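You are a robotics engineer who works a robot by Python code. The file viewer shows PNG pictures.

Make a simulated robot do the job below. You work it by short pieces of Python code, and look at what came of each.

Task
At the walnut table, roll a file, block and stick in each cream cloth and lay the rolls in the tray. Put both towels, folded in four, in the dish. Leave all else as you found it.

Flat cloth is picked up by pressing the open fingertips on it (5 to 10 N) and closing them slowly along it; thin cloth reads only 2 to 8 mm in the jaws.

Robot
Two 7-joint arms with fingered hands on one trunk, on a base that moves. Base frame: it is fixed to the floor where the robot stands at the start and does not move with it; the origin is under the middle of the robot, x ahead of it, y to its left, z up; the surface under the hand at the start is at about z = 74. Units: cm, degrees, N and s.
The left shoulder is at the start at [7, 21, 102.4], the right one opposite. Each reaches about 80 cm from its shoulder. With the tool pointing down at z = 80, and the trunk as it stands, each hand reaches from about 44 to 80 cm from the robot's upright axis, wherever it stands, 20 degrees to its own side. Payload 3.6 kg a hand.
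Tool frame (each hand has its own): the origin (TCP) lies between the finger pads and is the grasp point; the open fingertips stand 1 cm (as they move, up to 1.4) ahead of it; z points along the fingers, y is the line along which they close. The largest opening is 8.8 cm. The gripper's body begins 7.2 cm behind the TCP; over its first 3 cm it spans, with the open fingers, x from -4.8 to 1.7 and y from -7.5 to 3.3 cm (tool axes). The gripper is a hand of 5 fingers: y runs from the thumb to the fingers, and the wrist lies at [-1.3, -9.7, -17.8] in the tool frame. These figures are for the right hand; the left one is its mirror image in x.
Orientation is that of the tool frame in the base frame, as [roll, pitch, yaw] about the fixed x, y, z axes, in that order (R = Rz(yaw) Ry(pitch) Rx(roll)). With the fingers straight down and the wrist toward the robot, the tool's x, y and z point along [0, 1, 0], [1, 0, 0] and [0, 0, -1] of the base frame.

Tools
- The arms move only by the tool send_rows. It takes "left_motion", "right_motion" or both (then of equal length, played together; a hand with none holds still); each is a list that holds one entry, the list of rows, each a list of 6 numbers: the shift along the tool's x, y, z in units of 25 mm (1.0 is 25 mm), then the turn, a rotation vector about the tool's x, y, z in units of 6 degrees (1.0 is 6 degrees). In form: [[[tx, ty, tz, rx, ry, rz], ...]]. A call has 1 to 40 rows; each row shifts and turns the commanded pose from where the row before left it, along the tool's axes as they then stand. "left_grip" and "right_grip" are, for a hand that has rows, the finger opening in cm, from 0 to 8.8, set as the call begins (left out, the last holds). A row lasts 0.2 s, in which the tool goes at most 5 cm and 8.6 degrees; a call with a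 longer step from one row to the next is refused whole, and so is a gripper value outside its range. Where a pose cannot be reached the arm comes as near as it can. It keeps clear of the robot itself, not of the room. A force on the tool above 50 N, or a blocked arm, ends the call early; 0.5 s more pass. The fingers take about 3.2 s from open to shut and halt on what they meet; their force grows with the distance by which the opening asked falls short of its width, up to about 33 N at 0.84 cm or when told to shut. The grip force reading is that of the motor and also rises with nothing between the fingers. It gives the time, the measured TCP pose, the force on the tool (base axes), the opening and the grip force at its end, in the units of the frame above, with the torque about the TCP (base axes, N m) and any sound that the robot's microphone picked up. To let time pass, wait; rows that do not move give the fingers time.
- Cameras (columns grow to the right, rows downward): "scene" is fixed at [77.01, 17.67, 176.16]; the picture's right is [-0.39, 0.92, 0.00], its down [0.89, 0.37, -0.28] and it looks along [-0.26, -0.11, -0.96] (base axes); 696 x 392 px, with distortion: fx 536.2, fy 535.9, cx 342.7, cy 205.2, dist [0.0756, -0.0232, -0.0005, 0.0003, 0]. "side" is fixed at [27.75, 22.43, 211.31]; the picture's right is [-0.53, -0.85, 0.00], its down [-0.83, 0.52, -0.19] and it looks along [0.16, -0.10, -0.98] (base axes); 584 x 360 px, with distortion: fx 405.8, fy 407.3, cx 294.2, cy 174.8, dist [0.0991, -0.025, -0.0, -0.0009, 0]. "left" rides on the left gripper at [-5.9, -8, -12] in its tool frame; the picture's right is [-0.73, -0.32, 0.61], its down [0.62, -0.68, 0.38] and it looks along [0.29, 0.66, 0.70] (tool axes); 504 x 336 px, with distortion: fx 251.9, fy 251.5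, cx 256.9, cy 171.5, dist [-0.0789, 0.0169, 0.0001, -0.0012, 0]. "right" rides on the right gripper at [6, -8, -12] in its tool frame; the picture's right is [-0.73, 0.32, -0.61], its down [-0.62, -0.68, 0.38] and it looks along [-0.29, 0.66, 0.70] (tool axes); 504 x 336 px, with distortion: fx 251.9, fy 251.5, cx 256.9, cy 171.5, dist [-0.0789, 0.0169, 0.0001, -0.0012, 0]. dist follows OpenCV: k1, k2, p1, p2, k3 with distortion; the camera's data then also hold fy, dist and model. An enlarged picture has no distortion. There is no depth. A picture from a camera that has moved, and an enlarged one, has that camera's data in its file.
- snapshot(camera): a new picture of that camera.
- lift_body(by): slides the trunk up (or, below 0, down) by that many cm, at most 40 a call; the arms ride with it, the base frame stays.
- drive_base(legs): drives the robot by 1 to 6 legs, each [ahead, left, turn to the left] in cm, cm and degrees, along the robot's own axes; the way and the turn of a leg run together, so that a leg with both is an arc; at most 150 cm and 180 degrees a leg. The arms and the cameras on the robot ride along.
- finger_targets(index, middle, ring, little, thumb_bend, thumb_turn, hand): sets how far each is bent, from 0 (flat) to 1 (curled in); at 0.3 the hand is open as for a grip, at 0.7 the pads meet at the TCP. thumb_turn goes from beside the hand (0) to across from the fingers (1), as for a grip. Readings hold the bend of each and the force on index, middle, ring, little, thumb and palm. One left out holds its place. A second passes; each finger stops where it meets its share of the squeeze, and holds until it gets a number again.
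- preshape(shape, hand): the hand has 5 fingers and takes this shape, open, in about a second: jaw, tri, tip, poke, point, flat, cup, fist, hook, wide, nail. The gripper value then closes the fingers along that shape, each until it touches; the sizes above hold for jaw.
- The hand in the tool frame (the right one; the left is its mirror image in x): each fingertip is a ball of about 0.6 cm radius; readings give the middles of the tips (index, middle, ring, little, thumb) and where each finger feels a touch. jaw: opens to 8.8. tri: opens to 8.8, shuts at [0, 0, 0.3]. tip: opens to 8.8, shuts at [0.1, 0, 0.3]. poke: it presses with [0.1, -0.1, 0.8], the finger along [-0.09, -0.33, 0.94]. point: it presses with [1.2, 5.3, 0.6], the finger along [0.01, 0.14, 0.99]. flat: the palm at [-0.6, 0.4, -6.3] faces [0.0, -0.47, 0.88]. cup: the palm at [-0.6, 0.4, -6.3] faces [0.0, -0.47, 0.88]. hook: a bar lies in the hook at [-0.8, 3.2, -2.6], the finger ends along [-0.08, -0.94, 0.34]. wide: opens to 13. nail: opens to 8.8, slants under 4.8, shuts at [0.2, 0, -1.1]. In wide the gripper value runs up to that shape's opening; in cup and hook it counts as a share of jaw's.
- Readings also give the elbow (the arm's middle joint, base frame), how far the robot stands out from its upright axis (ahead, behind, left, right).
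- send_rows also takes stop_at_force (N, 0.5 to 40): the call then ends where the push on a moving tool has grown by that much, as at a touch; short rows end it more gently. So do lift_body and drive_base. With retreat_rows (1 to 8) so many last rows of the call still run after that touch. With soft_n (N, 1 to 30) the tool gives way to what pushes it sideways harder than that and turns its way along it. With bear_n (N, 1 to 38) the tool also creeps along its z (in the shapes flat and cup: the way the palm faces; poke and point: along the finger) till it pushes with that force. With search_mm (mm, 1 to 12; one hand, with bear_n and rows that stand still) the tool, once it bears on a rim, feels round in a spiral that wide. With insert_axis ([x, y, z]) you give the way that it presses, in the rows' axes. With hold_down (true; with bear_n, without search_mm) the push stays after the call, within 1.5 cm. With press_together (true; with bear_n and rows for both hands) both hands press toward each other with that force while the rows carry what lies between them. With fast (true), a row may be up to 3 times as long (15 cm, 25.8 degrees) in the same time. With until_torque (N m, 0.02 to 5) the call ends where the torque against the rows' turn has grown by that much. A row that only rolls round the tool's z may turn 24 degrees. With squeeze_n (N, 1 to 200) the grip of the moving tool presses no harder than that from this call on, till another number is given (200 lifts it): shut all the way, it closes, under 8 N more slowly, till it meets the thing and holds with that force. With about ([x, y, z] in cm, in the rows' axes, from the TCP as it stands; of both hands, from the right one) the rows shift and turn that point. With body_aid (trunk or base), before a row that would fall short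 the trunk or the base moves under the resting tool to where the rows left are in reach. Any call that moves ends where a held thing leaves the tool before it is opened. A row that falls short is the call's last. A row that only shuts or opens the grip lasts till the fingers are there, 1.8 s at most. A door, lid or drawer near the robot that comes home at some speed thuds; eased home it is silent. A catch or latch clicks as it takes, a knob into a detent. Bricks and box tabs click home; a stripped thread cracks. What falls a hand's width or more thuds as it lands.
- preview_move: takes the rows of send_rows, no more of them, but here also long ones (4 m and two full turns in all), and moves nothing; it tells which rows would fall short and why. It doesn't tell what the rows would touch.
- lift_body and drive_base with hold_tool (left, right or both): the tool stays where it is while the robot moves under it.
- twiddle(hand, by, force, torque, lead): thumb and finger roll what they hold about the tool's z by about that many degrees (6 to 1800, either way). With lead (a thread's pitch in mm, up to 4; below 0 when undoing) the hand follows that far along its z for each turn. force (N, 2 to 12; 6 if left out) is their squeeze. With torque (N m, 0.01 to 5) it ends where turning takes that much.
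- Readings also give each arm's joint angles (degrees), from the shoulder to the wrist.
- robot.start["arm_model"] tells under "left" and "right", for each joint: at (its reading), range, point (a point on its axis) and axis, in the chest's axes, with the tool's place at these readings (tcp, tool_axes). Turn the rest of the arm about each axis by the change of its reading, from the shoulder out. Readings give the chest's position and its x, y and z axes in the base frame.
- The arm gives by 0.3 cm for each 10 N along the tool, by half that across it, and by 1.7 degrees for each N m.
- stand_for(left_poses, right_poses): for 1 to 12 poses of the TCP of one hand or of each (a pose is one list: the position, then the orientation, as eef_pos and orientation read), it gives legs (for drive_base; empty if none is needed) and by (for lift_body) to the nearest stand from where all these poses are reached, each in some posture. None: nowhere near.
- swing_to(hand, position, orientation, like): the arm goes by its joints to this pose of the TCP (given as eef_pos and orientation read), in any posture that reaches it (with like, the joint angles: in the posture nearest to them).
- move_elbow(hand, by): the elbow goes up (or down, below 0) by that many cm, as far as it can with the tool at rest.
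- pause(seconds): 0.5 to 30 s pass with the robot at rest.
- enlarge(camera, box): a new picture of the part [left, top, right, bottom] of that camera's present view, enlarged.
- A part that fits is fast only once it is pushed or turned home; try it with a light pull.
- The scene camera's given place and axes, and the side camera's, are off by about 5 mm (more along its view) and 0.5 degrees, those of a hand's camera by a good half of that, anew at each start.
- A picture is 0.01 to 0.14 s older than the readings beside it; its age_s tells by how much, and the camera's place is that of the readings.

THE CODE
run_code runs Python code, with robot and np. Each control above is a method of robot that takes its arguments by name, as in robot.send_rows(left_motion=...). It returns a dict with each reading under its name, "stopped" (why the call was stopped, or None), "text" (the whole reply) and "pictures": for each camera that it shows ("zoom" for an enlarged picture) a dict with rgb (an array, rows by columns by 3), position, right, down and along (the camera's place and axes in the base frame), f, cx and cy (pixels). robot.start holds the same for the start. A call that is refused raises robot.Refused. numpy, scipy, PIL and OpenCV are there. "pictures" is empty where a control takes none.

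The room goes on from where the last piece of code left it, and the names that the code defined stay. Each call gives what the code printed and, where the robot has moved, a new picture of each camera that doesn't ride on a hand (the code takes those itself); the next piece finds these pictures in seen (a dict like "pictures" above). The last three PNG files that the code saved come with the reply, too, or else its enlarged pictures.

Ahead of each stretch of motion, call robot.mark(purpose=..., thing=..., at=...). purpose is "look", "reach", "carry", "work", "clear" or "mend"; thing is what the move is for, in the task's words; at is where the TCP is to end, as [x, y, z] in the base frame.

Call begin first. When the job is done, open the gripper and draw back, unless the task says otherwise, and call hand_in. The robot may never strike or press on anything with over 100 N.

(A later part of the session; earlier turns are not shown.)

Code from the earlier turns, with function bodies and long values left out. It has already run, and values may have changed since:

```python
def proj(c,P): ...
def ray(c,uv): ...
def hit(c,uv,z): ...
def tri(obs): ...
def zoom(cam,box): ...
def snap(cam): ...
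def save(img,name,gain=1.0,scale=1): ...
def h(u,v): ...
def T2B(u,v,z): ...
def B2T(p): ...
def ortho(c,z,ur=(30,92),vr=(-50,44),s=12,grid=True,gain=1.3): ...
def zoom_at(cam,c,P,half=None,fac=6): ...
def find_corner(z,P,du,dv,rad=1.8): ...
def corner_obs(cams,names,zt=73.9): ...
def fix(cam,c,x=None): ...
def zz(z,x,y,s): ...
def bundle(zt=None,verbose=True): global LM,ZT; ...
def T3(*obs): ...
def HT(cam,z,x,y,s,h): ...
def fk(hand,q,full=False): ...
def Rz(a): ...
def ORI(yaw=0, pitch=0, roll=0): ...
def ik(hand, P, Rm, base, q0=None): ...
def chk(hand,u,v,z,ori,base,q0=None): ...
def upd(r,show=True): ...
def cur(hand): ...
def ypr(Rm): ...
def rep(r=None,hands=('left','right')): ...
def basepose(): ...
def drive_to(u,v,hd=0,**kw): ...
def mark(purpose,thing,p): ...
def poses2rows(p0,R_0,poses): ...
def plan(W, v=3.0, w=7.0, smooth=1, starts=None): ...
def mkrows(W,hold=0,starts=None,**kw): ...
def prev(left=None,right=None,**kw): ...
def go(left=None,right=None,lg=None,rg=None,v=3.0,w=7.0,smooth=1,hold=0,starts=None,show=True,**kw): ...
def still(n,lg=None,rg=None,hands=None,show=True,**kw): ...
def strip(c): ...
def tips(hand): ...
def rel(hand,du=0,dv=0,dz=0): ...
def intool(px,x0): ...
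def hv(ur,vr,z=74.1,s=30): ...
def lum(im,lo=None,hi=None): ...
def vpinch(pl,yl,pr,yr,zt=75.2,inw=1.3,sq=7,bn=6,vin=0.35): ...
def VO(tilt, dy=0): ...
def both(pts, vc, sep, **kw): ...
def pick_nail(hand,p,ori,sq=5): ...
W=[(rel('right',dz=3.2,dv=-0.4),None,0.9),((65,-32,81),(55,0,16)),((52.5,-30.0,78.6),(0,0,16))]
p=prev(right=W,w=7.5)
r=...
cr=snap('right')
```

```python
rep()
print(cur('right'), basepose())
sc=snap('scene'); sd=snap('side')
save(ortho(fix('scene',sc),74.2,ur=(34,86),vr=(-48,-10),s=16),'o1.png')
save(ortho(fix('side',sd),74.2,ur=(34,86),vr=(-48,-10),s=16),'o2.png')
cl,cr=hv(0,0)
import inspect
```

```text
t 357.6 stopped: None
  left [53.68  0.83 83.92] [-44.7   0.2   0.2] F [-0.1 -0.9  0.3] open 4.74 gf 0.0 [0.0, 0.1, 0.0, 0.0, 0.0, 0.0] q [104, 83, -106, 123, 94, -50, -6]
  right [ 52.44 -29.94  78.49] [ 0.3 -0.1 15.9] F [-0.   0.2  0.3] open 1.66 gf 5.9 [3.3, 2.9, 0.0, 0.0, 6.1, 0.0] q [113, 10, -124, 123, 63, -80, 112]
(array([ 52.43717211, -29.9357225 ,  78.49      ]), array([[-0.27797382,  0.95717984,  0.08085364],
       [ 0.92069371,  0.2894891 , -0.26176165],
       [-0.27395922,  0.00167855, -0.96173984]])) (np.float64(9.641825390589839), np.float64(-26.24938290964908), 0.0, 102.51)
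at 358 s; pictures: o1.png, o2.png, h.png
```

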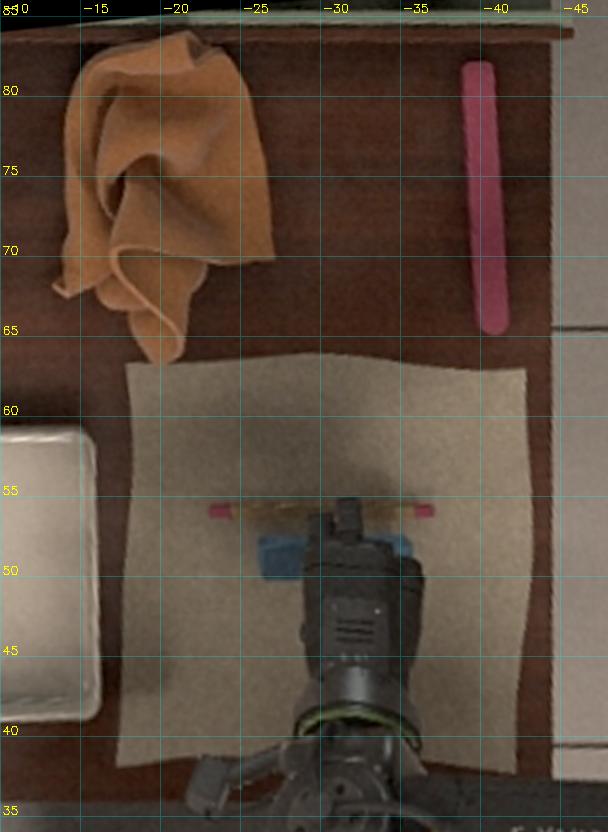

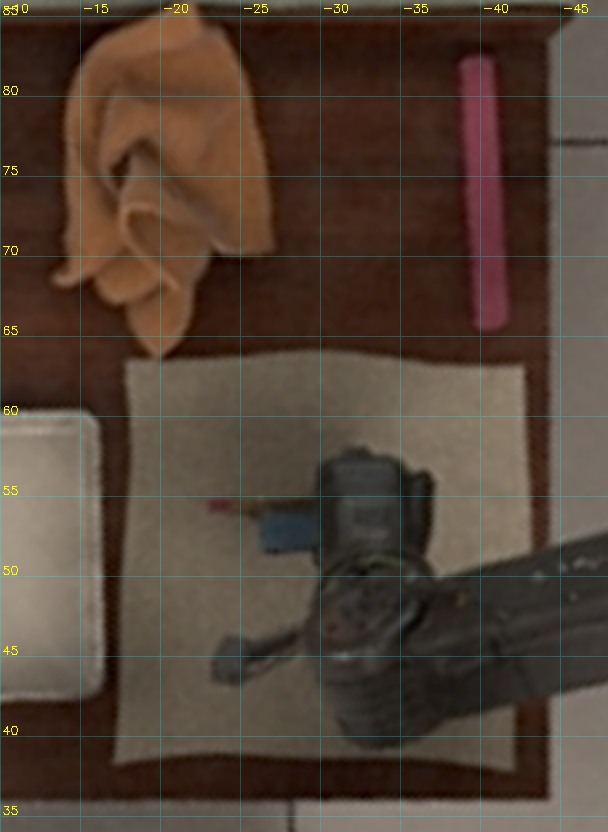

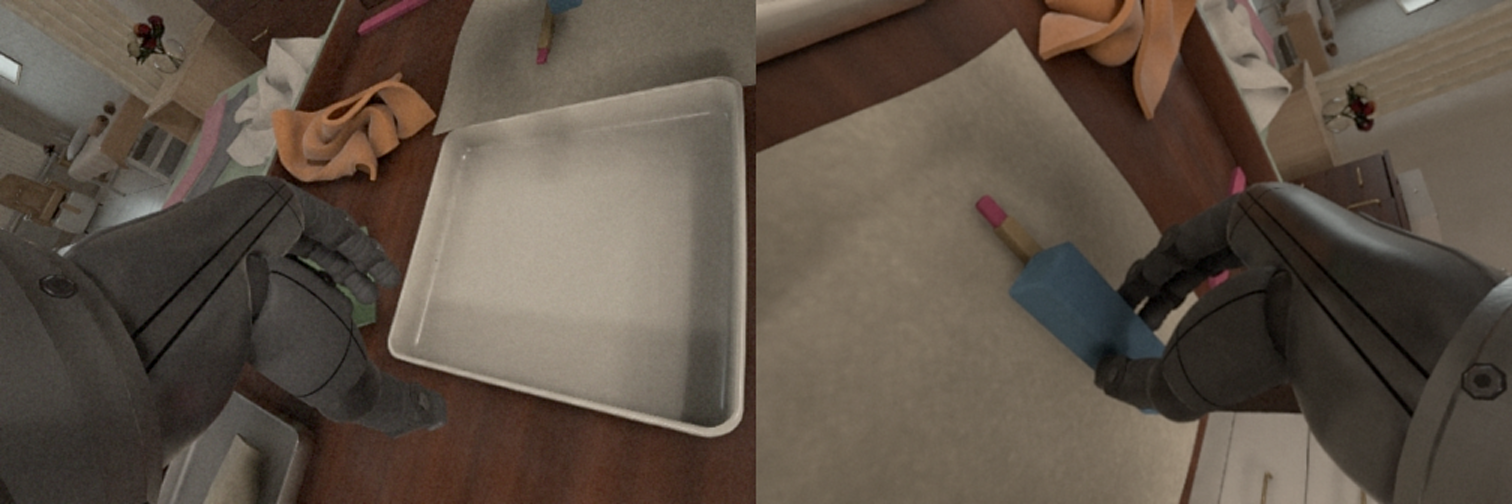

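```python
mark('carry','block',(52.45,-29.95,76.1))
r=go(right=[((52.45,-29.95,76.9),(0,0,16),0.8),((52.45,-29.95,75.9),(0,0,16),0.25)],smooth=0,stop_at_force=3)
print(tips('right'))
cl,cr=hv(0,0)
sc=snap('scene'); sd=snap('side')
save(ortho(fix('side',sd),74.5,ur=(64,86),vr=(-46,-34),s=30),'o2.png')
save(ortho(fix('scene',sc),74.5,ur=(64,86),vr=(-46,-34),s=30),'o1.png')
```

```text
t 360.0 stopped: stopped in row 6 (right hand): the force on the tool changed by as much as was asked; the commanded pose now lies on the row's line, as far along as the tool got
  right [ 52.45 -29.99  76.13] [-0.2 -0.  16.1] F [-1.   0.2  2.8] open 1.78 gf 6.3 [3.2, 2.6, 0.1, 0.0, 6.7, 0.0] q [116, 4, -131, 122, 63, -74, 118]
[[ 53.86372648 -29.42439712  75.58999925]
 [ 53.82874444 -30.85158671  76.05401018]
 [ 52.05978991 -30.54899457  82.05726246]
 [ 52.01677003 -31.41405349  82.6296455 ]
 [ 50.74134184 -30.10209705  75.94487526]]
at 360 s; pictures: scene, side, h.png, o2.png, o1.png
```

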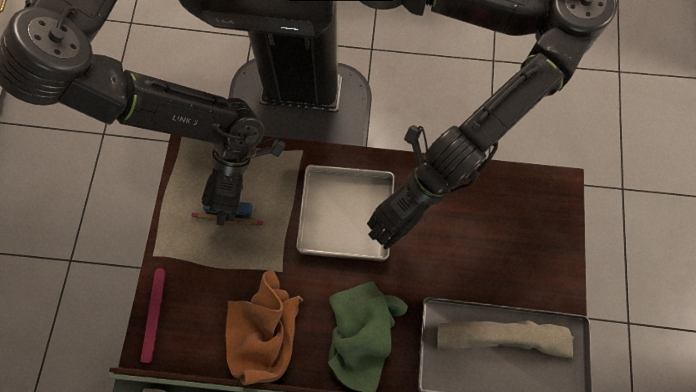

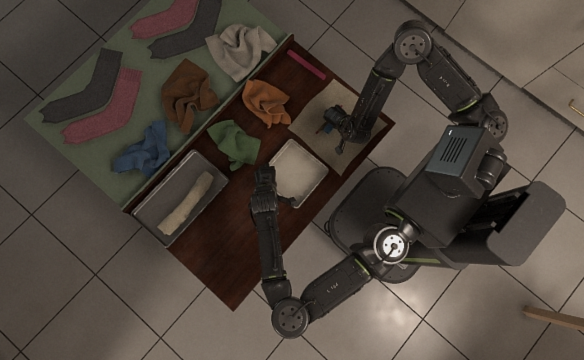

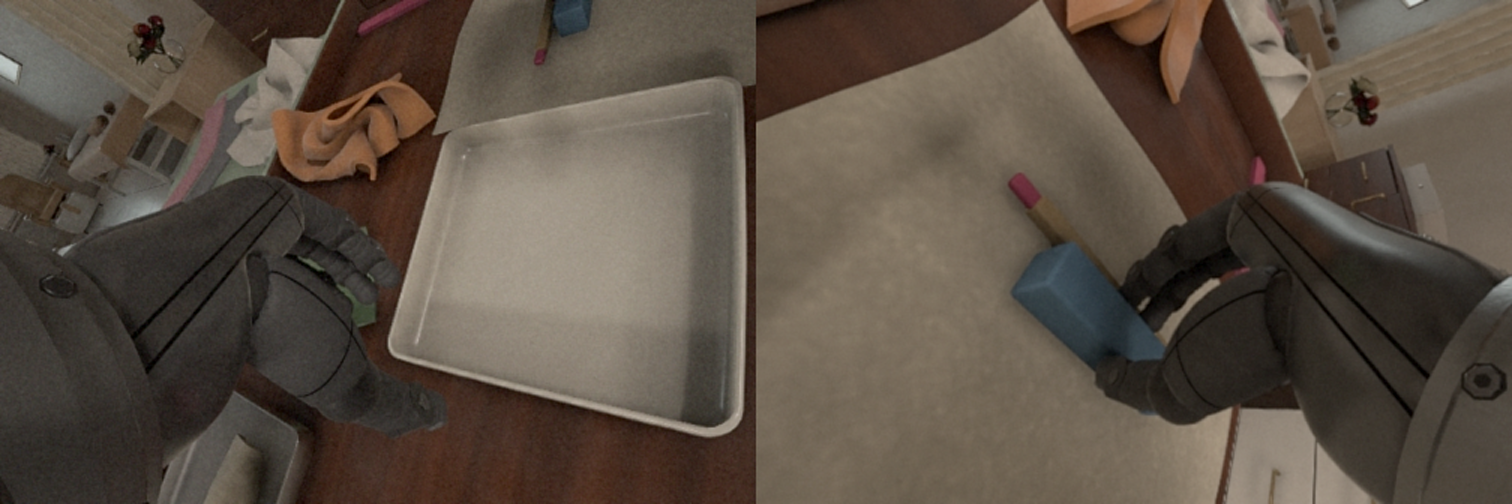

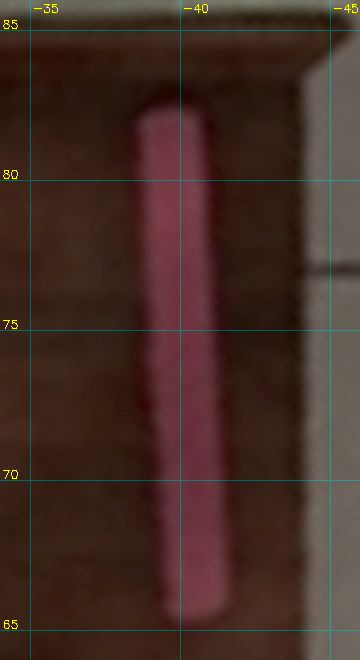

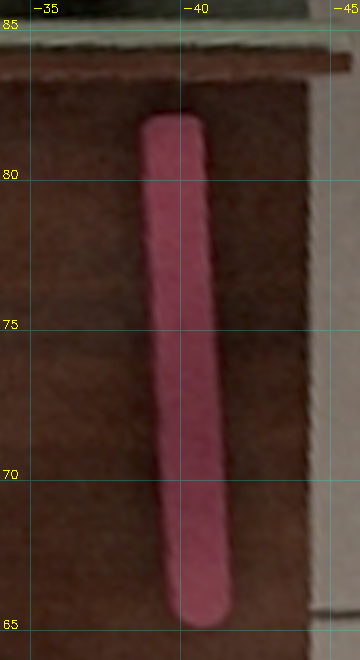

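```python
mark('clear','block',(52.5,-30,81))
r=go(right=[((52.45,-29.99,76.3),(0,0,16),0.1)],hold=2,rg=3.4,smooth=0)
r=go(right=[((52.5,-30.0,78.5),(0,0,16),1.2),((54,-31,81),(5,0,14),1.8)],show=False)
upd(robot.preshape(shape='nail',hand='right'),False)
W=dict(right=[((64,-37,83),(55,0,10)),((73.9,-40.2,79),(93.3,0,8)),((73.9,-40.2,77.2),(93.3,0,8),1.2)])
t=prev(**W);print(t)
```

```text
t 361.4 stopped: None
  right [ 52.44 -30.02  76.3 ] [-0.2 -0.  16.1] F [-0.1  0.7 -0.3] open 3.37 gf 0.0 [0.0, 0.0, 0.0, 0.1, 0.0, 0.1] q [116, 4, -130, 122, 63, -74, 118]
17 rows; every row is in reach
right fingertips at the last pose, as now bent (base frame): [[80.8, -13.2, 76.9], [82.7, -18.0, 80.8], [83.8, -17.8, 82.0], [84.7, -17.6, 82.8], [84.0, -22.4, 77.1]]
{'stopped': None, 'text': 'every row is in reach\nright fingertips at the last pose, as now bent (base frame): [[80.8, -13.2, 76.9], [82.7, -18.0, 80.8], [83.8, -17.8, 82.0], [84.7, -17.6, 82.8], [84.0, -22.4, 77.1]]', 'every row is in reach': '', 'right fingertips at the last pose, as now bent (base frame)': [[80.8, -13.2, 76.9], [82.7, -18.0, 80.8], [83.8, -17.8, 82.0], [84.7, -17.6, 82.8], [84.0, -22.4, 77.1]], 'pictures': {}}
at 364 s; pictures: scene, side
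```

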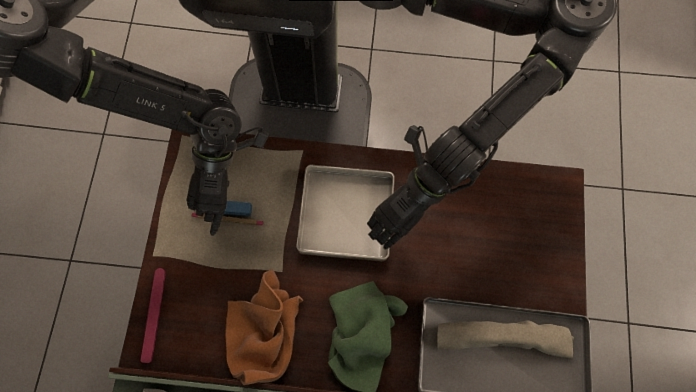

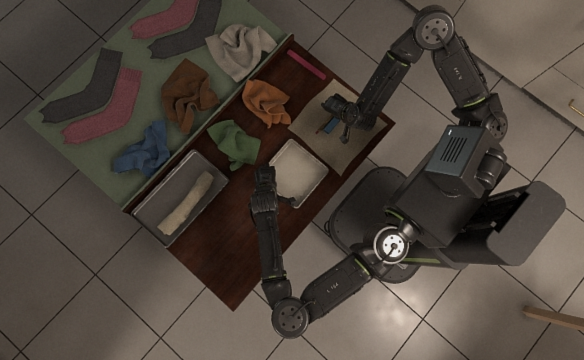

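```python
mark('reach','file',(73.9,-40.2,73.6))
W=dict(right=[((64,-37,83),(55,0,10)),((73.9,-40.2,80),(93.3,0,8)),((73.9,-40.2,78),(93.3,0,8),1.2)])
r=go(**W,rg=3.2)
print(tips('right'))
cl,cr=hv(0,0)
sc=snap('scene'); sd=snap('side')
save(ortho(fix('scene',sc),74.5,ur=(44,86),vr=(-46,-16),s=20),'o1.png')
```

```text
t 368.0 stopped: None
  right [ 73.88 -40.31  77.99] [92.9 -0.1  7.9] F [ 0.4 -0.3  0.3] open 3.11 gf 0.1 [0.1, 0.1, 0.0, 0.0, 0.0, 0.0] q [86, 28, -97, 51, 129, -64, -83]
[[ 73.57409167 -38.19879642  79.07636879]
 [ 74.08715171 -40.65086258  81.95272776]
 [ 75.35601173 -40.9181959   82.81262726]
 [ 76.29379174 -40.92182007  83.55831856]
 [ 73.72842567 -42.55678949  79.19072519]]
at 368 s; pictures: scene, side, h.png, o1.png
```

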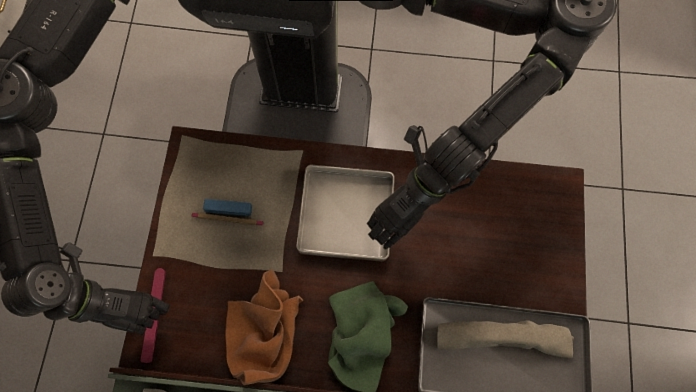

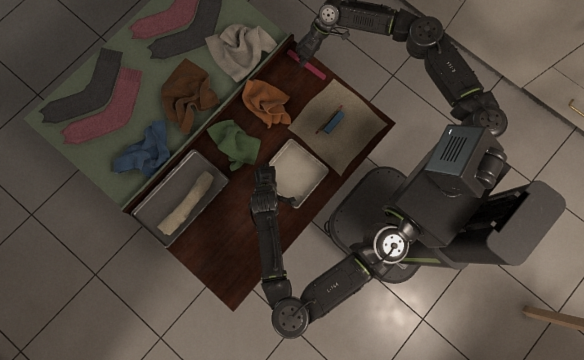

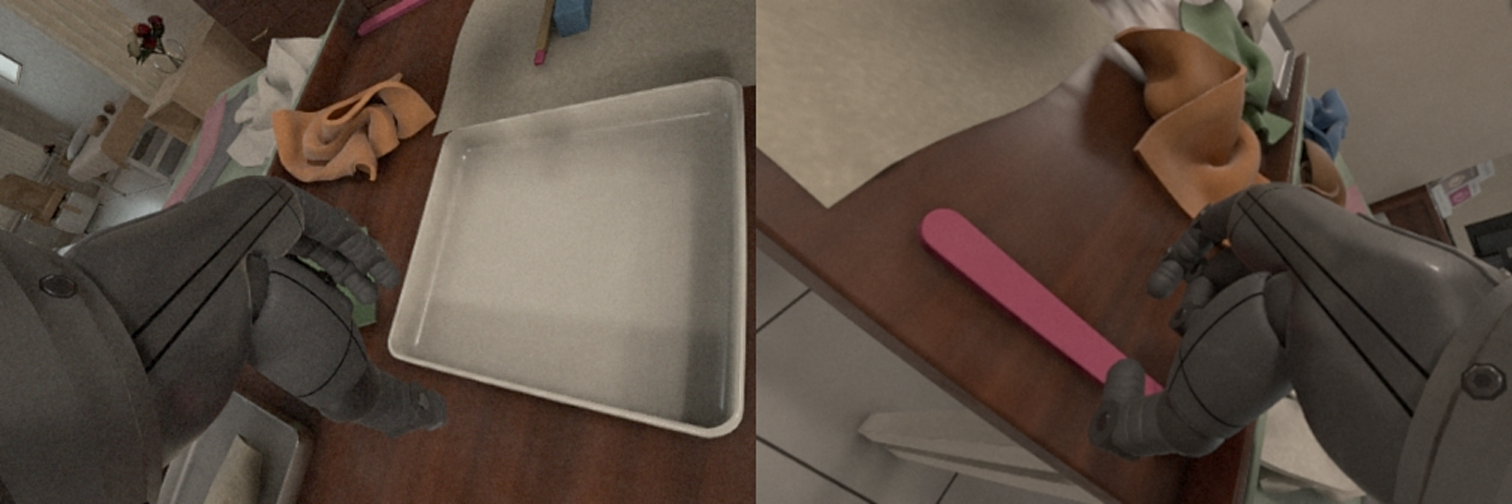

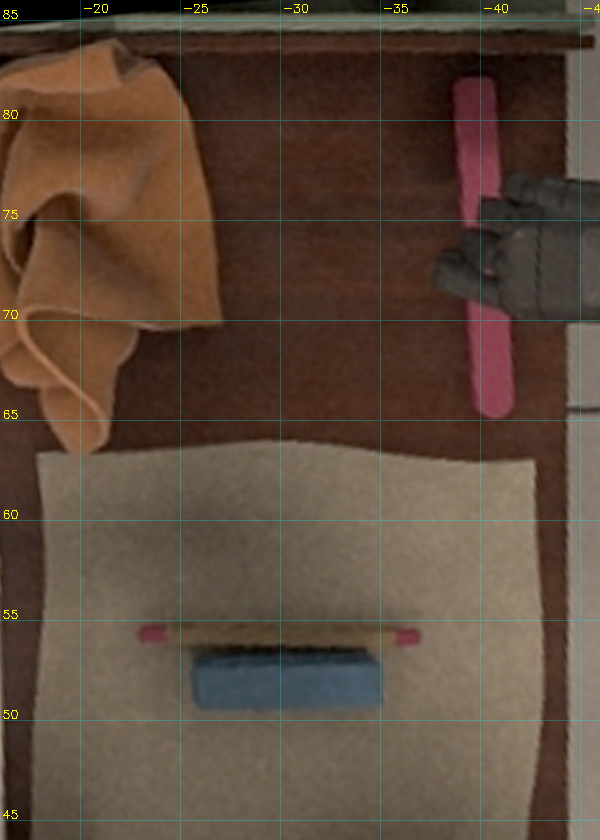

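```python
for x,y in [(922,236),(960,216),(1100,380),(1125,358),(932,212)]:
    print((x,y),HT('right',cr,x-756,y,1.5,74.4))
```

```text
(922, 236) [ 65.98 -41.55  74.4 ]
(960, 216) [ 66.33 -39.78  74.4 ]
(1100, 380) [ 75.94 -41.01  74.4 ]
(1125, 358) [ 76.7  -39.16  74.4 ]
(932, 212) [ 65.53 -40.52  74.4 ]
at 368 s; pictures: none, as the robot has not moved
```

```python
r=pick_nail('right',(74.1,-40.08),(93.3,0,8))
mark('carry','file',(52.4,-30.2,76))
r=go(right=[((74.1,-40.08,77.0),(93.3,0,8))],v=0.8,smooth=0)
print(tips('right'))
cl,cr=hv(0,0)
```

```text
t 371.2 stopped: stopped in row 4 (right hand): the force on the tool changed by as much as was asked; the commanded pose now lies on the row's line, as far along as the tool got
  right [ 74.17 -40.15  73.65] [93.4 -0.1  8.3] F [ 0.1 -0.8  2.1] open 3.18 gf 0.1 [1.4, 0.1, 0.0, 0.1, 0.0, 0.0] q [82, 25, -98, 45, 130, -63, -89]
t 373.6 stopped: None
  right [ 74.13 -40.09  73.68] [93.4  0.   8.3] F [ 0.6 -1.2  3.1] open 1.48 gf 4.6 [6.4, 0.0, 0.0, 0.1, 5.0, 0.0] q [82, 25, -98, 45, 130, -62, -89]
[[0.14, 0.85, -0.82], None, None, None, [0.23, -1.05, -1.03]]
t 375.2 stopped: None
  right [ 74.11 -40.07  76.88] [93.4  0.1  7.7] F [ 0.2 -0.3 -0.7] open 1.44 gf 4.9 [4.0, 0.0, 0.0, 0.1, 3.8, 0.0] q [85, 26, -97, 48, 129, -65, -85]
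[[ 73.68701587 -38.85022484  77.83936004]
 [ 74.1675918  -40.24747879  81.77047033]
 [ 75.56071585 -40.35410256  82.50288876]
 [ 76.40006078 -40.38352051  83.11053559]
 [ 73.81062774 -41.63751648  78.00006294]]
at 375 s; pictures: scene, side, h.png
```

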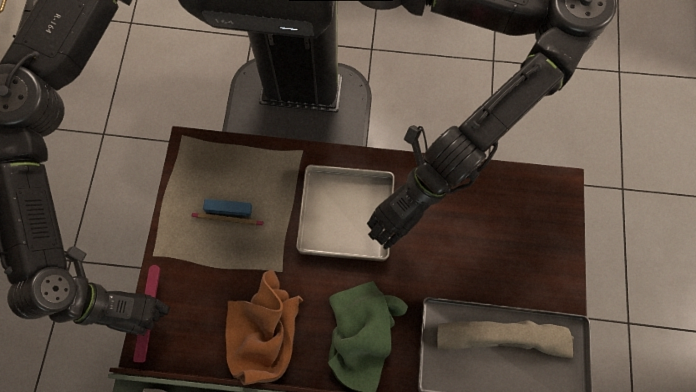

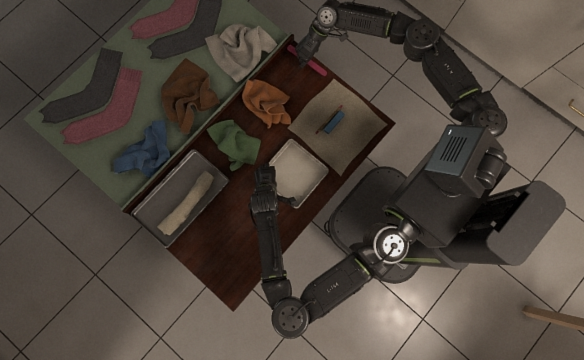

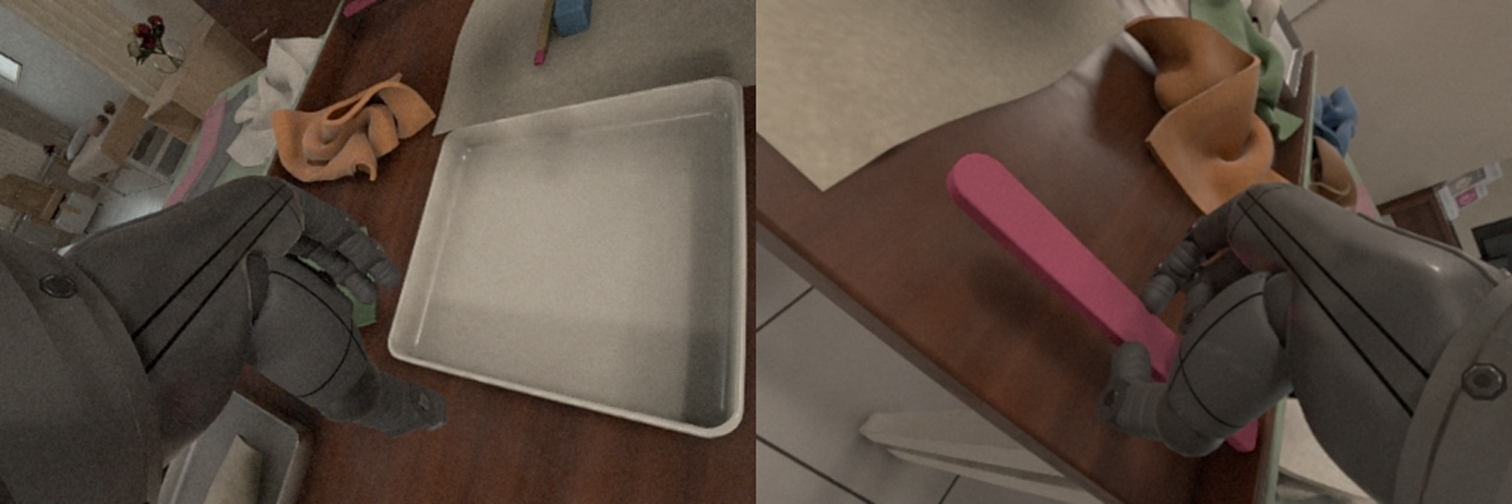

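```python
W=dict(right=[((68,-37.5,80),(70,0,8),2.0),((56,-31.5,80),(12,0,8),2.0),((52.45,-30.35,78.3),(0,0,8),1.2)])
t=prev(**W,w=6)
if t['text'].startswith('every'):
    r=go(**W,w=6)
    print(tips('right'))
    cl,cr=hv(0,0)
    sc=snap('scene'); sd=snap('side')
    save(ortho(fix('scene',sc),76.5,ur=(44,66),vr=(-46,-16),s=25),'o1.png')
    save(ortho(fix('side',sd),76.5,ur=(44,66),vr=(-46,-16),s=25),'o2.png')
```

```text
19 rows; every row is in reach
right fingertips at the last pose, as now bent (base frame): [[59.9, -13.5, 79.2], [58.7, -14.3, 83.1], [58.8, -15.6, 83.9], [59.0, -16.5, 84.4], [57.3, -14.3, 79.4]]
t 379.5 stopped: None
  right [ 52.42 -30.27  78.21] [ 0.1 -0.4  7.7] F [0.3 0.2 0.4] open 1.41 gf 5.1 [4.7, 0.0, 0.0, 0.1, 4.7, 0.0] q [111, 17, -123, 127, 56, -77, 116]
[[ 53.65314114 -29.92169513  79.1800608 ]
 [ 52.19636795 -30.32024287  83.09871765]
 [ 52.0026027  -31.70481512  83.82948075]
 [ 51.91918383 -32.54103303  84.43642465]
 [ 50.86209213 -29.88304794  79.31663243]]
at 380 s; pictures: scene, side, h.png, o1.png, o2.png
```

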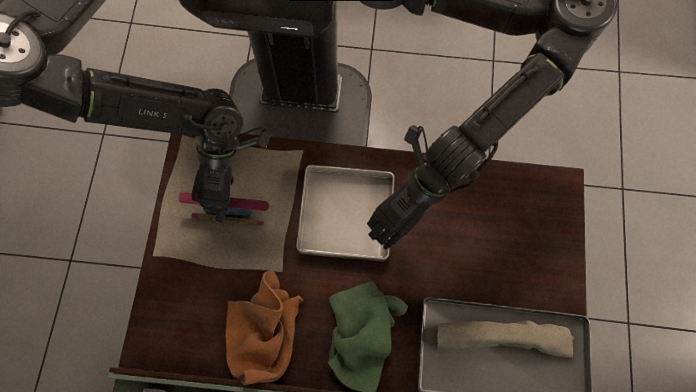

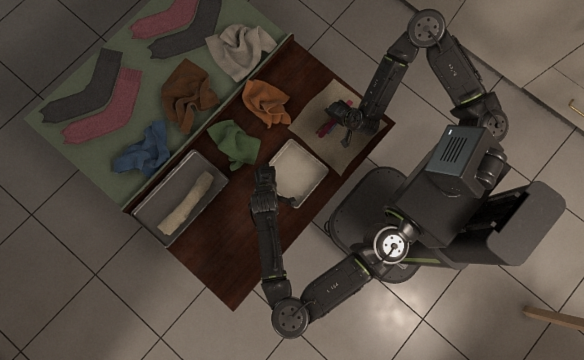

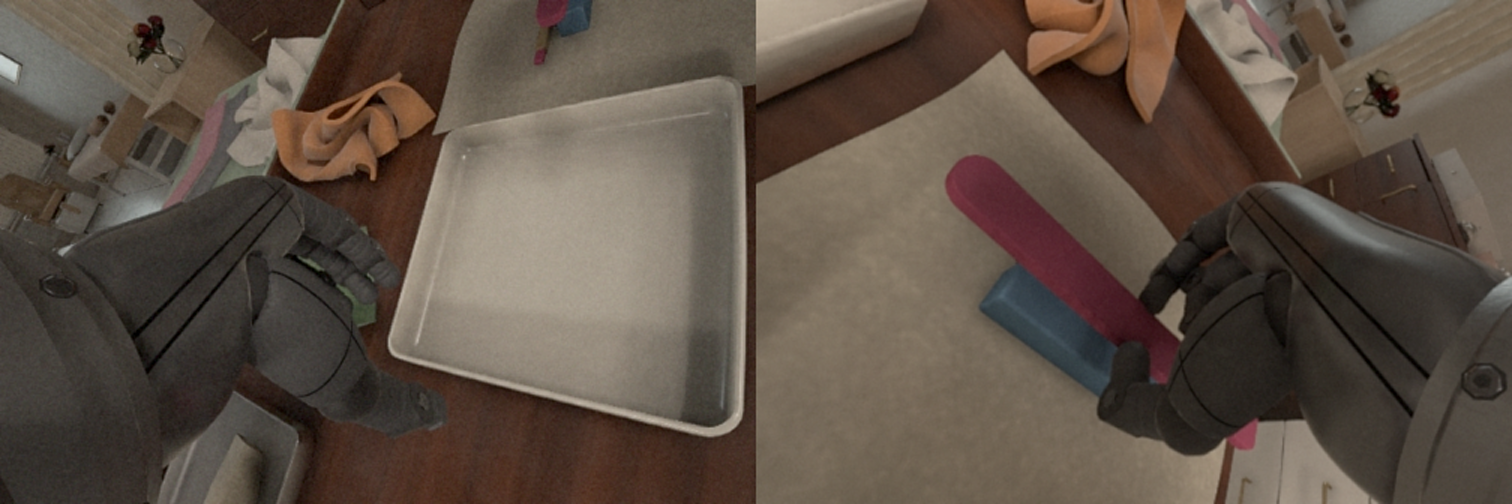

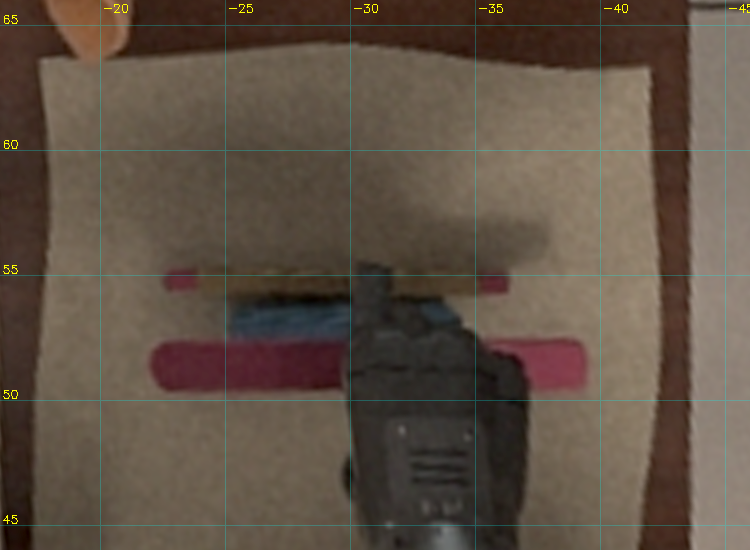

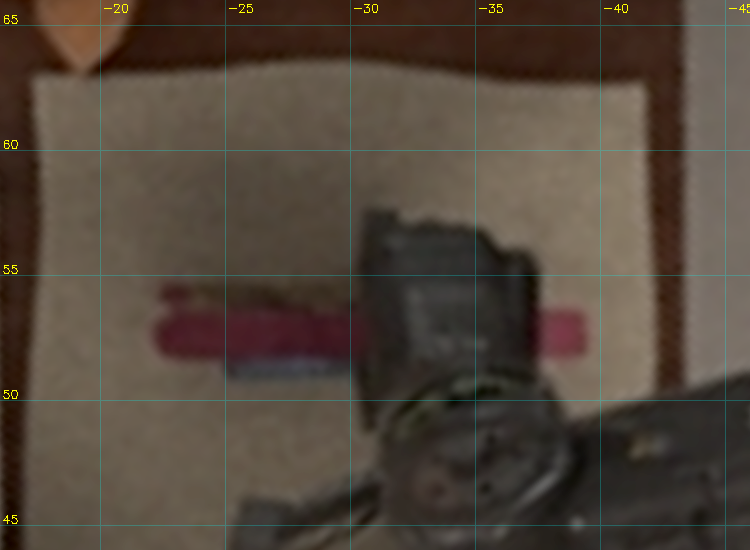

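```python
r=go(right=[((52.5,-30.3,76.6),(0,0,8),0.8),((52.5,-30.3,75.4),(0,0,8),0.25)],smooth=0,stop_at_force=3)
p,_=cur('right')
if r['stopped'] and p[2]<76.3:
    mark('clear','file',(52.5,-30.3,81))
    r=go(right=[((p[0],p[1],p[2]+0.15),(0,0,8),0.1)],hold=3,rg=3.3,smooth=0)
    r=go(right=[((p[0],p[1],79),(0,0,8),1.0),((54,-31.5,82),(10,0,6),2)])
cl,cr=hv(0,0)
```

```text
t 381.8 stopped: stopped in row 7 (right hand): the force on the tool changed by as much as was asked; the commanded pose now lies on the row's line, as far along as the tool got
  right [ 52.45 -30.43  75.9 ] [0.1 0.2 8.3] F [-0.6  0.4  0.2] open 1.44 gf 5.2 [5.0, 0.1, 0.1, 0.1, 4.7, 0.1] q [113, 13, -129, 126, 55, -72, 120]
t 383.4 stopped: None
  right [ 52.47 -30.36  76.03] [-0.4 -0.2  7.8] F [-0.2 -0.4  0.4] open 3.37 gf 0.1 [0.1, 0.1, 0.1, 0.0, 0.0, 0.0] q [113, 13, -129, 126, 55, -73, 121]
t 385.4 stopped: None
  right [ 54.04 -31.44  81.97] [9.9 0.3 6. ] F [-0.4  0.2  0.1] open 3.37 gf 0.1 [0.0, 0.1, 0.0, 0.0, 0.0, 0.0] q [122, 23, -127, 129, 59, -63, 104]
at 385 s; pictures: scene, side, h.png
```

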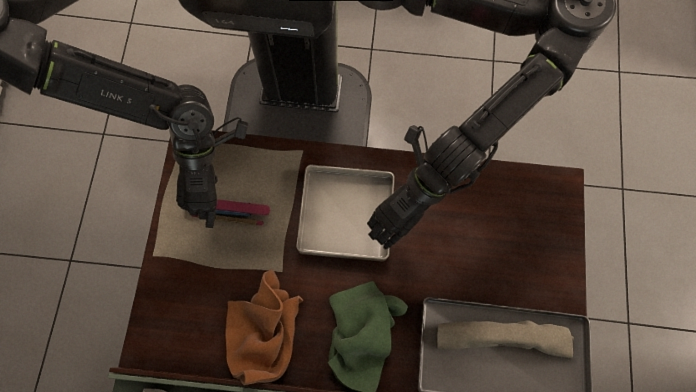

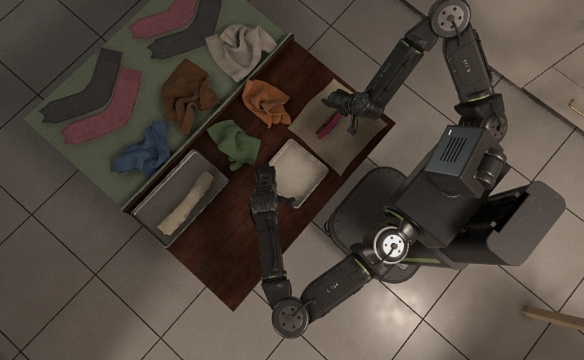

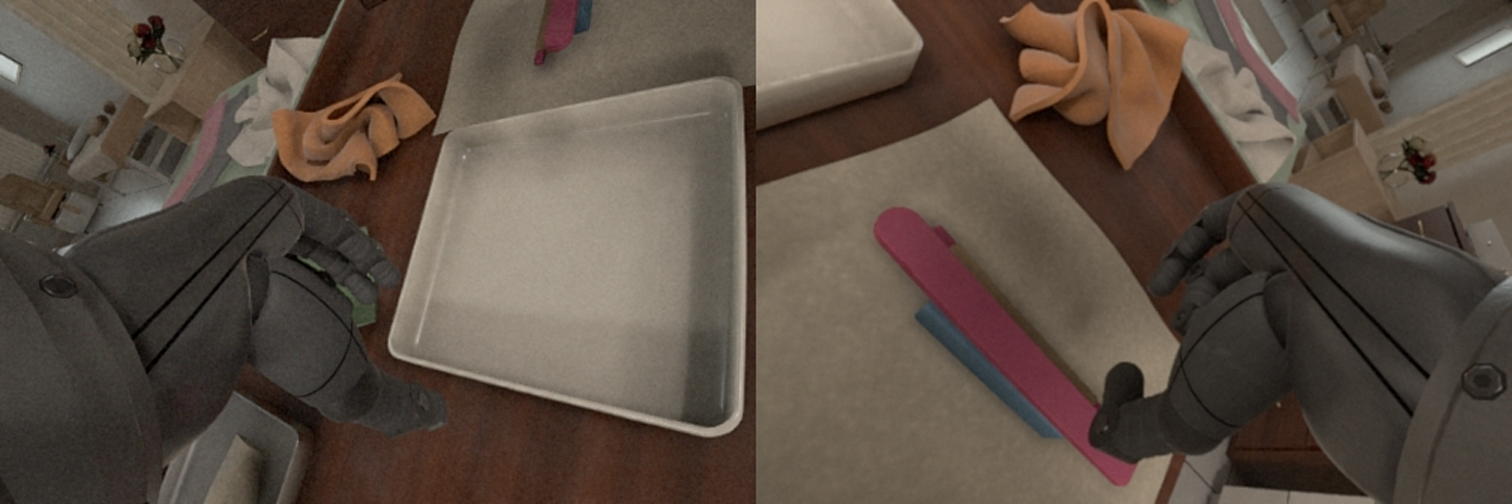

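```python
for base in [(9.64,-26.25,0,108),(4,-30,0,108),(2,-30,0,106)]:
    print(base)
    ql=qr=None
    for (u,z,t,sep) in [(62.4,75,0,19.6),(55,81,20,17),(49,75.8,38,17),(46,78,38,17),(39,75,0,19.6),(48,83,-15,17),(57.5,75.6,-28,17),(60,78,-28,17)]:
        a,b=VO(t)
        ql=chk('left',u,-30.1+sep/2,z,a,base,ql); qr=chk('right',u,-30.1-sep/2,z,b,base,qr)
print([ (j['range']) for j in robot.start['arm_model']['left']['joints']] if 'joints' in robot.start['arm_model']['left'] else robot.start['arm_model']['left'])
```

```text
(9.64, -26.25, 0, 108)
left (62.4, -20.3, 75) (-90, 0, 0) err 0.0 0.0 [ 75.  32. -94.  79. 111. -50. -56.] elbow [ 43.   9. 101.]
right (62.4, -39.900000000000006, 75) (90, 0, 0) err 0.0 0.0 [ 70.  41. -87.  80. 111. -57. -64.] elbow [ 40. -65. 100.]
left (55, -21.6, 81) (-90, 0, -20) err 0.0 0.0 [ 71.  46. -87. 118.  67. -45. -22.] elbow [ 39.  15. 101.]
right (55, -38.6, 81) (90, 0, 20) err 0.0 0.0 [ 68.  59. -83. 120.  79. -44. -38.] elbow [ 33. -72. 101.]
left (49, -21.6, 75.8) (-90, 0, -38) err 0.0 0.0 [ 46.  50. -84. 133.  18. -47.  -8.] elbow [32. 16. 93.]
right (49, -38.6, 75.8) (90, 0, 38) err 0.0 0.0 [ 39.  66. -76. 134.  28. -34. -19.] elbow [ 27. -74.  97.]
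left (46, -21.6, 78) (-90, 0, -38) err 0.0 0.0 [ 45.  52. -83. 140.  16. -53.  -6.] elbow [32. 17. 93.]
right (46, -38.6, 78) (90, 0, 38) err 0.1 0.2 [ 39.  69. -75. 142.  25. -37. -15.] elbow [ 25. -75.  98.]
left (39, -20.3, 75) (-90, 0, 0) err 0.0 0.0 [ 49.  53. -81. 134.  64. -53. -14.] elbow [32. 18. 95.]
right (39, -39.900000000000006, 75) (90, 0, 0) err 0.0 0.0 [ 43.  68. -74. 135.  77. -49. -32.] elbow [ 26. -75.  98.]
left (48, -21.6, 83) (-90, 0, 15) err 0.0 0.0 [ 61.  41. -69. 111.  98. -70. -24.] elbow [39. 13. 97.]
right (48, -38.6, 83) (90, 0, -15) err 0.0 0.0 [ 61.  54. -69. 112. 106. -71. -35.] elbow [ 35. -70.  99.]
left (57.5, -21.6, 75.6) (-90, 0, 28) err 0.0 0.0 [ 73.  24. -94.  64. 128. -72. -53.] elbow [44.  5. 99.]
right (57.5, -38.6, 75.6) (90, 0, -28) err 0.0 0.0 [  79.   32. -105.   66.  138.  -72.  -63.] elbow [ 43. -61. 102.]
left (60, -21.6, 78) (-90, 0, 28) err 0.0 0.0 [  83.   19. -109.   56.  144.  -72.  -61.] elbow [ 46.   2. 103.]
right (60, -38.6, 78) (90, 0, -28) err 0.0 0.0 [  88.   26. -121.   58.  154.  -73.  -71.] elbow [ 45. -58. 106.]
(4, -30, 0, 108)
left (62.4, -20.3, 75) (-90, 0, 0) err 0.0 0.0 [ 73.  27. -88.  58. 116. -60. -71.] elbow [ 38.   2. 100.]
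right (62.4, -39.900000000000006, 75) (90, 0, 0) err 0.0 0.0 [ 70.  27. -81.  58. 110. -63. -70.] elbow [ 38. -62.  99.]
left (55, -21.6, 81) (-90, 0, -20) err 0.0 0.0 [ 73.  47. -86. 106.  83. -44. -40.] elbow [ 33.  11. 101.]
right (55, -38.6, 81) (90, 0, 20) err 0.0 0.0 [ 67.  47. -79. 106.  80. -48. -42.] elbow [ 32. -71. 100.]
left (49, -21.6, 75.8) (-90, 0, -38) err 0.0 0.0 [ 47.  54. -77. 124.  34. -38. -23.] elbow [26. 14. 95.]
right (49, -38.6, 75.8) (90, 0, 38) err 0.0 0.0 [ 43.  53. -72. 124.  36. -39. -26.] elbow [ 25. -74.  94.]
left (46, -21.6, 78) (-90, 0, -38) err 0.0 0.0 [ 46.  57. -76. 132.  32. -42. -19.] elbow [25. 15. 95.]
right (46, -38.6, 78) (90, 0, 38) err 0.0 0.0 [ 41.  56. -70. 132.  33. -44. -22.] elbow [ 24. -75.  94.]
left (39, -20.3, 75) (-90, 0, 0) err 0.0 0.0 [ 48.  56. -73. 124.  79. -54. -31.] elbow [26. 15. 96.]
right (39, -39.900000000000006, 75) (90, 0, 0) err 0.0 0.0 [ 44.  55. -68. 124.  78. -57. -31.] elbow [ 25. -75.  95.]
left (48, -21.6, 83) (-90, 0, 15) err 0.0 0.0 [ 68.  42. -75.  97. 108. -71. -38.] elbow [ 34.  10. 100.]
right (48, -38.6, 83) (90, 0, -15) err 0.0 0.0 [ 68.  42. -75.  97. 108. -71. -38.] elbow [ 34. -70. 100.]
left (57.5, -21.6, 75.6) (-90, 0, 28) err 0.1 0.6 [  82.   13. -120.   37.  157.  -79.  -74.] elbow [ 41.  -5. 102.]
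right (57.5, -38.6, 75.6) (90, 0, -28) err 0.1 0.6 [  82.   13. -120.   37.  157.  -79.  -74.] elbow [ 41. -56. 102.]
left (60, -21.6, 78) (-90, 0, 28) err 0.6 3.5 [  85.   11. -125.   35.  162.  -79.  -74.] elbow [ 41.  -5. 104.]
right (60, -38.6, 78) (90, 0, -28) err 0.6 3.5 [  85.   11. -125.   35.  162.  -79.  -74.] elbow [ 41. -55. 104.]
(2, -30, 0, 106)
left (62.4, -20.3, 75) (-90, 0, 0) err 0.0 0.0 [ 75.  23. -87.  51. 117. -65. -73.] elbow [37.  0. 99.]
right (62.4, -39.900000000000006, 75) (90, 0, 0) err 0.0 0.0 [ 72.  23. -80.  51. 111. -67. -72.] elbow [ 37. -60.  98.]
left (55, -21.6, 81) (-90, 0, -20) err 0.0 0.0 [ 76.  45. -85. 102.  87. -46. -44.] elbow [ 32.  11. 100.]
right (55, -38.6, 81) (90, 0, 20) err 0.0 0.0 [ 70.  45. -78. 102.  84. -50. -44.] elbow [ 31. -71.  98.]
left (49, -21.6, 75.8) (-90, 0, -38) err 0.0 0.0 [ 52.  53. -78. 122.  41. -38. -25.] elbow [26. 14. 94.]
right (49, -38.6, 75.8) (90, 0, 38) err 0.0 0.0 [ 48.  53. -72. 122.  42. -40. -29.] elbow [ 25. -74.  93.]
left (46, -21.6, 78) (-90, 0, -38) err 0.0 0.0 [ 51.  56. -76. 130.  38. -43. -21.] elbow [24. 15. 95.]
right (46, -38.6, 78) (90, 0, 38) err 0.0 0.0 [ 47.  56. -70. 130.  40. -44. -24.] elbow [ 24. -75.  93.]
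left (39, -20.3, 75) (-90, 0, 0) err 0.0 0.0 [ 53.  55. -73. 122.  83. -56. -32.] elbow [25. 14. 95.]
right (39, -39.900000000000006, 75) (90, 0, 0) err 0.0 0.0 [ 48.  54. -68. 122.  82. -59. -32.] elbow [ 25. -74.  93.]
left (48, -21.6, 83) (-90, 0, 15) err 0.0 0.0 [ 75.  41. -79.  93. 113. -71. -40.] elbow [ 33.   9. 100.]
right (48, -38.6, 83) (90, 0, -15) err 0.0 0.0 [ 75.  41. -79.  93. 113. -71. -40.] elbow [ 33. -69. 100.]
left (57.5, -21.6, 75.6) (-90, 0, 28) err 0.5 2.9 [  85.   11. -125.   35.  162.  -79.  -74.] elbow [ 39.  -5. 102.]
right (57.5, -38.6, 75.6) (90, 0, -28) err 0.5 2.9 [  85.   12. -125.   35.  162.  -79.  -75.] elbow [ 39. -55. 102.]
left (60, -21.6, 78) (-90, 0, 28) err 1.0 6.1 [  87.   11. -125.   33.  162.  -79.  -73.] elbow [ 39.  -6. 103.]
right (60, -38.6, 78) (90, 0, -28) err 1.0 6.1 [  87.   11. -125.   33.  162.  -79.  -73.] elbow [ 39. -55. 103.]
{'at': [137.98, 78.37, -125.47, 132.21, 74.35, -70.3, 55.87], 'range': [[-66.0, 170.0], [-23.0, 147.0], [-147.0, 147.0], [2.0, 144.0], [-164.0, 164.0], [-81.0, 81.0], [-172.0, 172.0]], 'point': [[6.77, 14.2, 0.03], [6.77, 20.99, 0.04], [8.01, 30.01, 1.42], [13.71, 50.56, 5.25], [21.7, 45.09, 6.46], [34.06, 29.64, 7.49], [37.39, 29.64, 3.11]], 'axis': [[0.0, -1.0, -0.0003], [-0.7444, -0.0002, 0.6677], [-0.1346, -0.9794, -0.1504], [0.2268, 0.1173, -0.9669], [-0.624, 0.7797, -0.0518], [-0.6589, -0.5606, -0.5016], [-0.6059, 0.0003, 0.7956]], 'slides': [False, False, False, False, False, False, False], 'tcp': [43.84, 28.38, -10.25], 'tool_axes': [[0.0006, 1.0, 0.0001], [1.0, -0.0006, 0.0051], [0.0051, 0.0001, -1.0]]}
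at 385 s; pictures: none, as the robot has not moved
```

```python
mark('reach','cream cloth',(62.3,-20.5,75))
upd(robot.lift_body(by=5.0),False)
upd(robot.preshape(shape='tri',hand='left'),False)
upd(robot.preshape(shape='tri',hand='right'),False)
W=dict(left=[((60,-12,86),(-75,0,0)),((62.4,-20.5,81),(-90,0,0)),((62.4,-20.5,77.5),(-90,0,0),1.5)],
       right=[((59,-37,85),(60,0,2)),((62.1,-39.9,81),(90,0,0)),((62.1,-39.9,77.5),(90,0,0),1.5)])
t=prev(**W)
if t['text'].startswith('every'):
    r=go(**W,lg=2.4,rg=2.4)
    print(tips('left'),tips('right'))
    cl,cr=hv(0,0)
    sc=snap('scene'); sd=snap('side')
    save(ortho(fix('scene',sc),74.2,ur=(44,70),vr=(-46,-14),s=25),'o1.png')
```

```text
16 rows; every row is in reach
left fingertips at the last pose, as now bent (base frame): [[66.4, -6.9, 77.2], [67.8, -6.6, 77.2], [67.5, -0.9, 82.1], [68.5, -0.5, 82.7], [64.3, 2.7, 77.4]]
right fingertips at the last pose, as now bent (base frame): [[68.9, -16.5, 77.2], [70.2, -16.0, 77.2], [73.1, -20.7, 82.1], [73.9, -20.5, 82.7], [72.3, -25.4, 77.3]]
t 392.3 stopped: None
  left [ 62.44 -20.64  77.58] [-90.   -0.2   0.1] F [ 0.4 -0.6  0.5] open 2.22 gf 0.0 [0.0, 0.0, 0.0, 0.0, 0.0, 0.0] q [82, 33, -99, 83, 114, -49, -53]
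  right [ 62.13 -40.04  77.51] [90.  -0.1  0.2] F [-0.1 -0.8  0.5] open 2.52 gf 0.1 [0.0, 0.0, 0.1, 0.0, 0.1, 0.0] q [85, 44, -105, 86, 123, -50, -65]
[[ 61.74742836 -22.41495255  77.16738592]
 [ 63.14739114 -22.38502255  77.14483789]
 [ 64.56631125 -20.10716418  82.25444913]
 [ 65.38712927 -19.93552461  82.72242097]
 [ 62.46775379 -18.71427696  77.35321237]] [[ 61.3864642  -38.25300227  77.19054347]
 [ 62.90628035 -38.24308955  77.24586634]
 [ 64.23879836 -40.61183006  82.25642161]
 [ 65.18715288 -40.76265013  82.72947235]
 [ 62.12627273 -41.94310137  77.24668588]]
at 392 s; pictures: scene, side, h.png, o1.png
```

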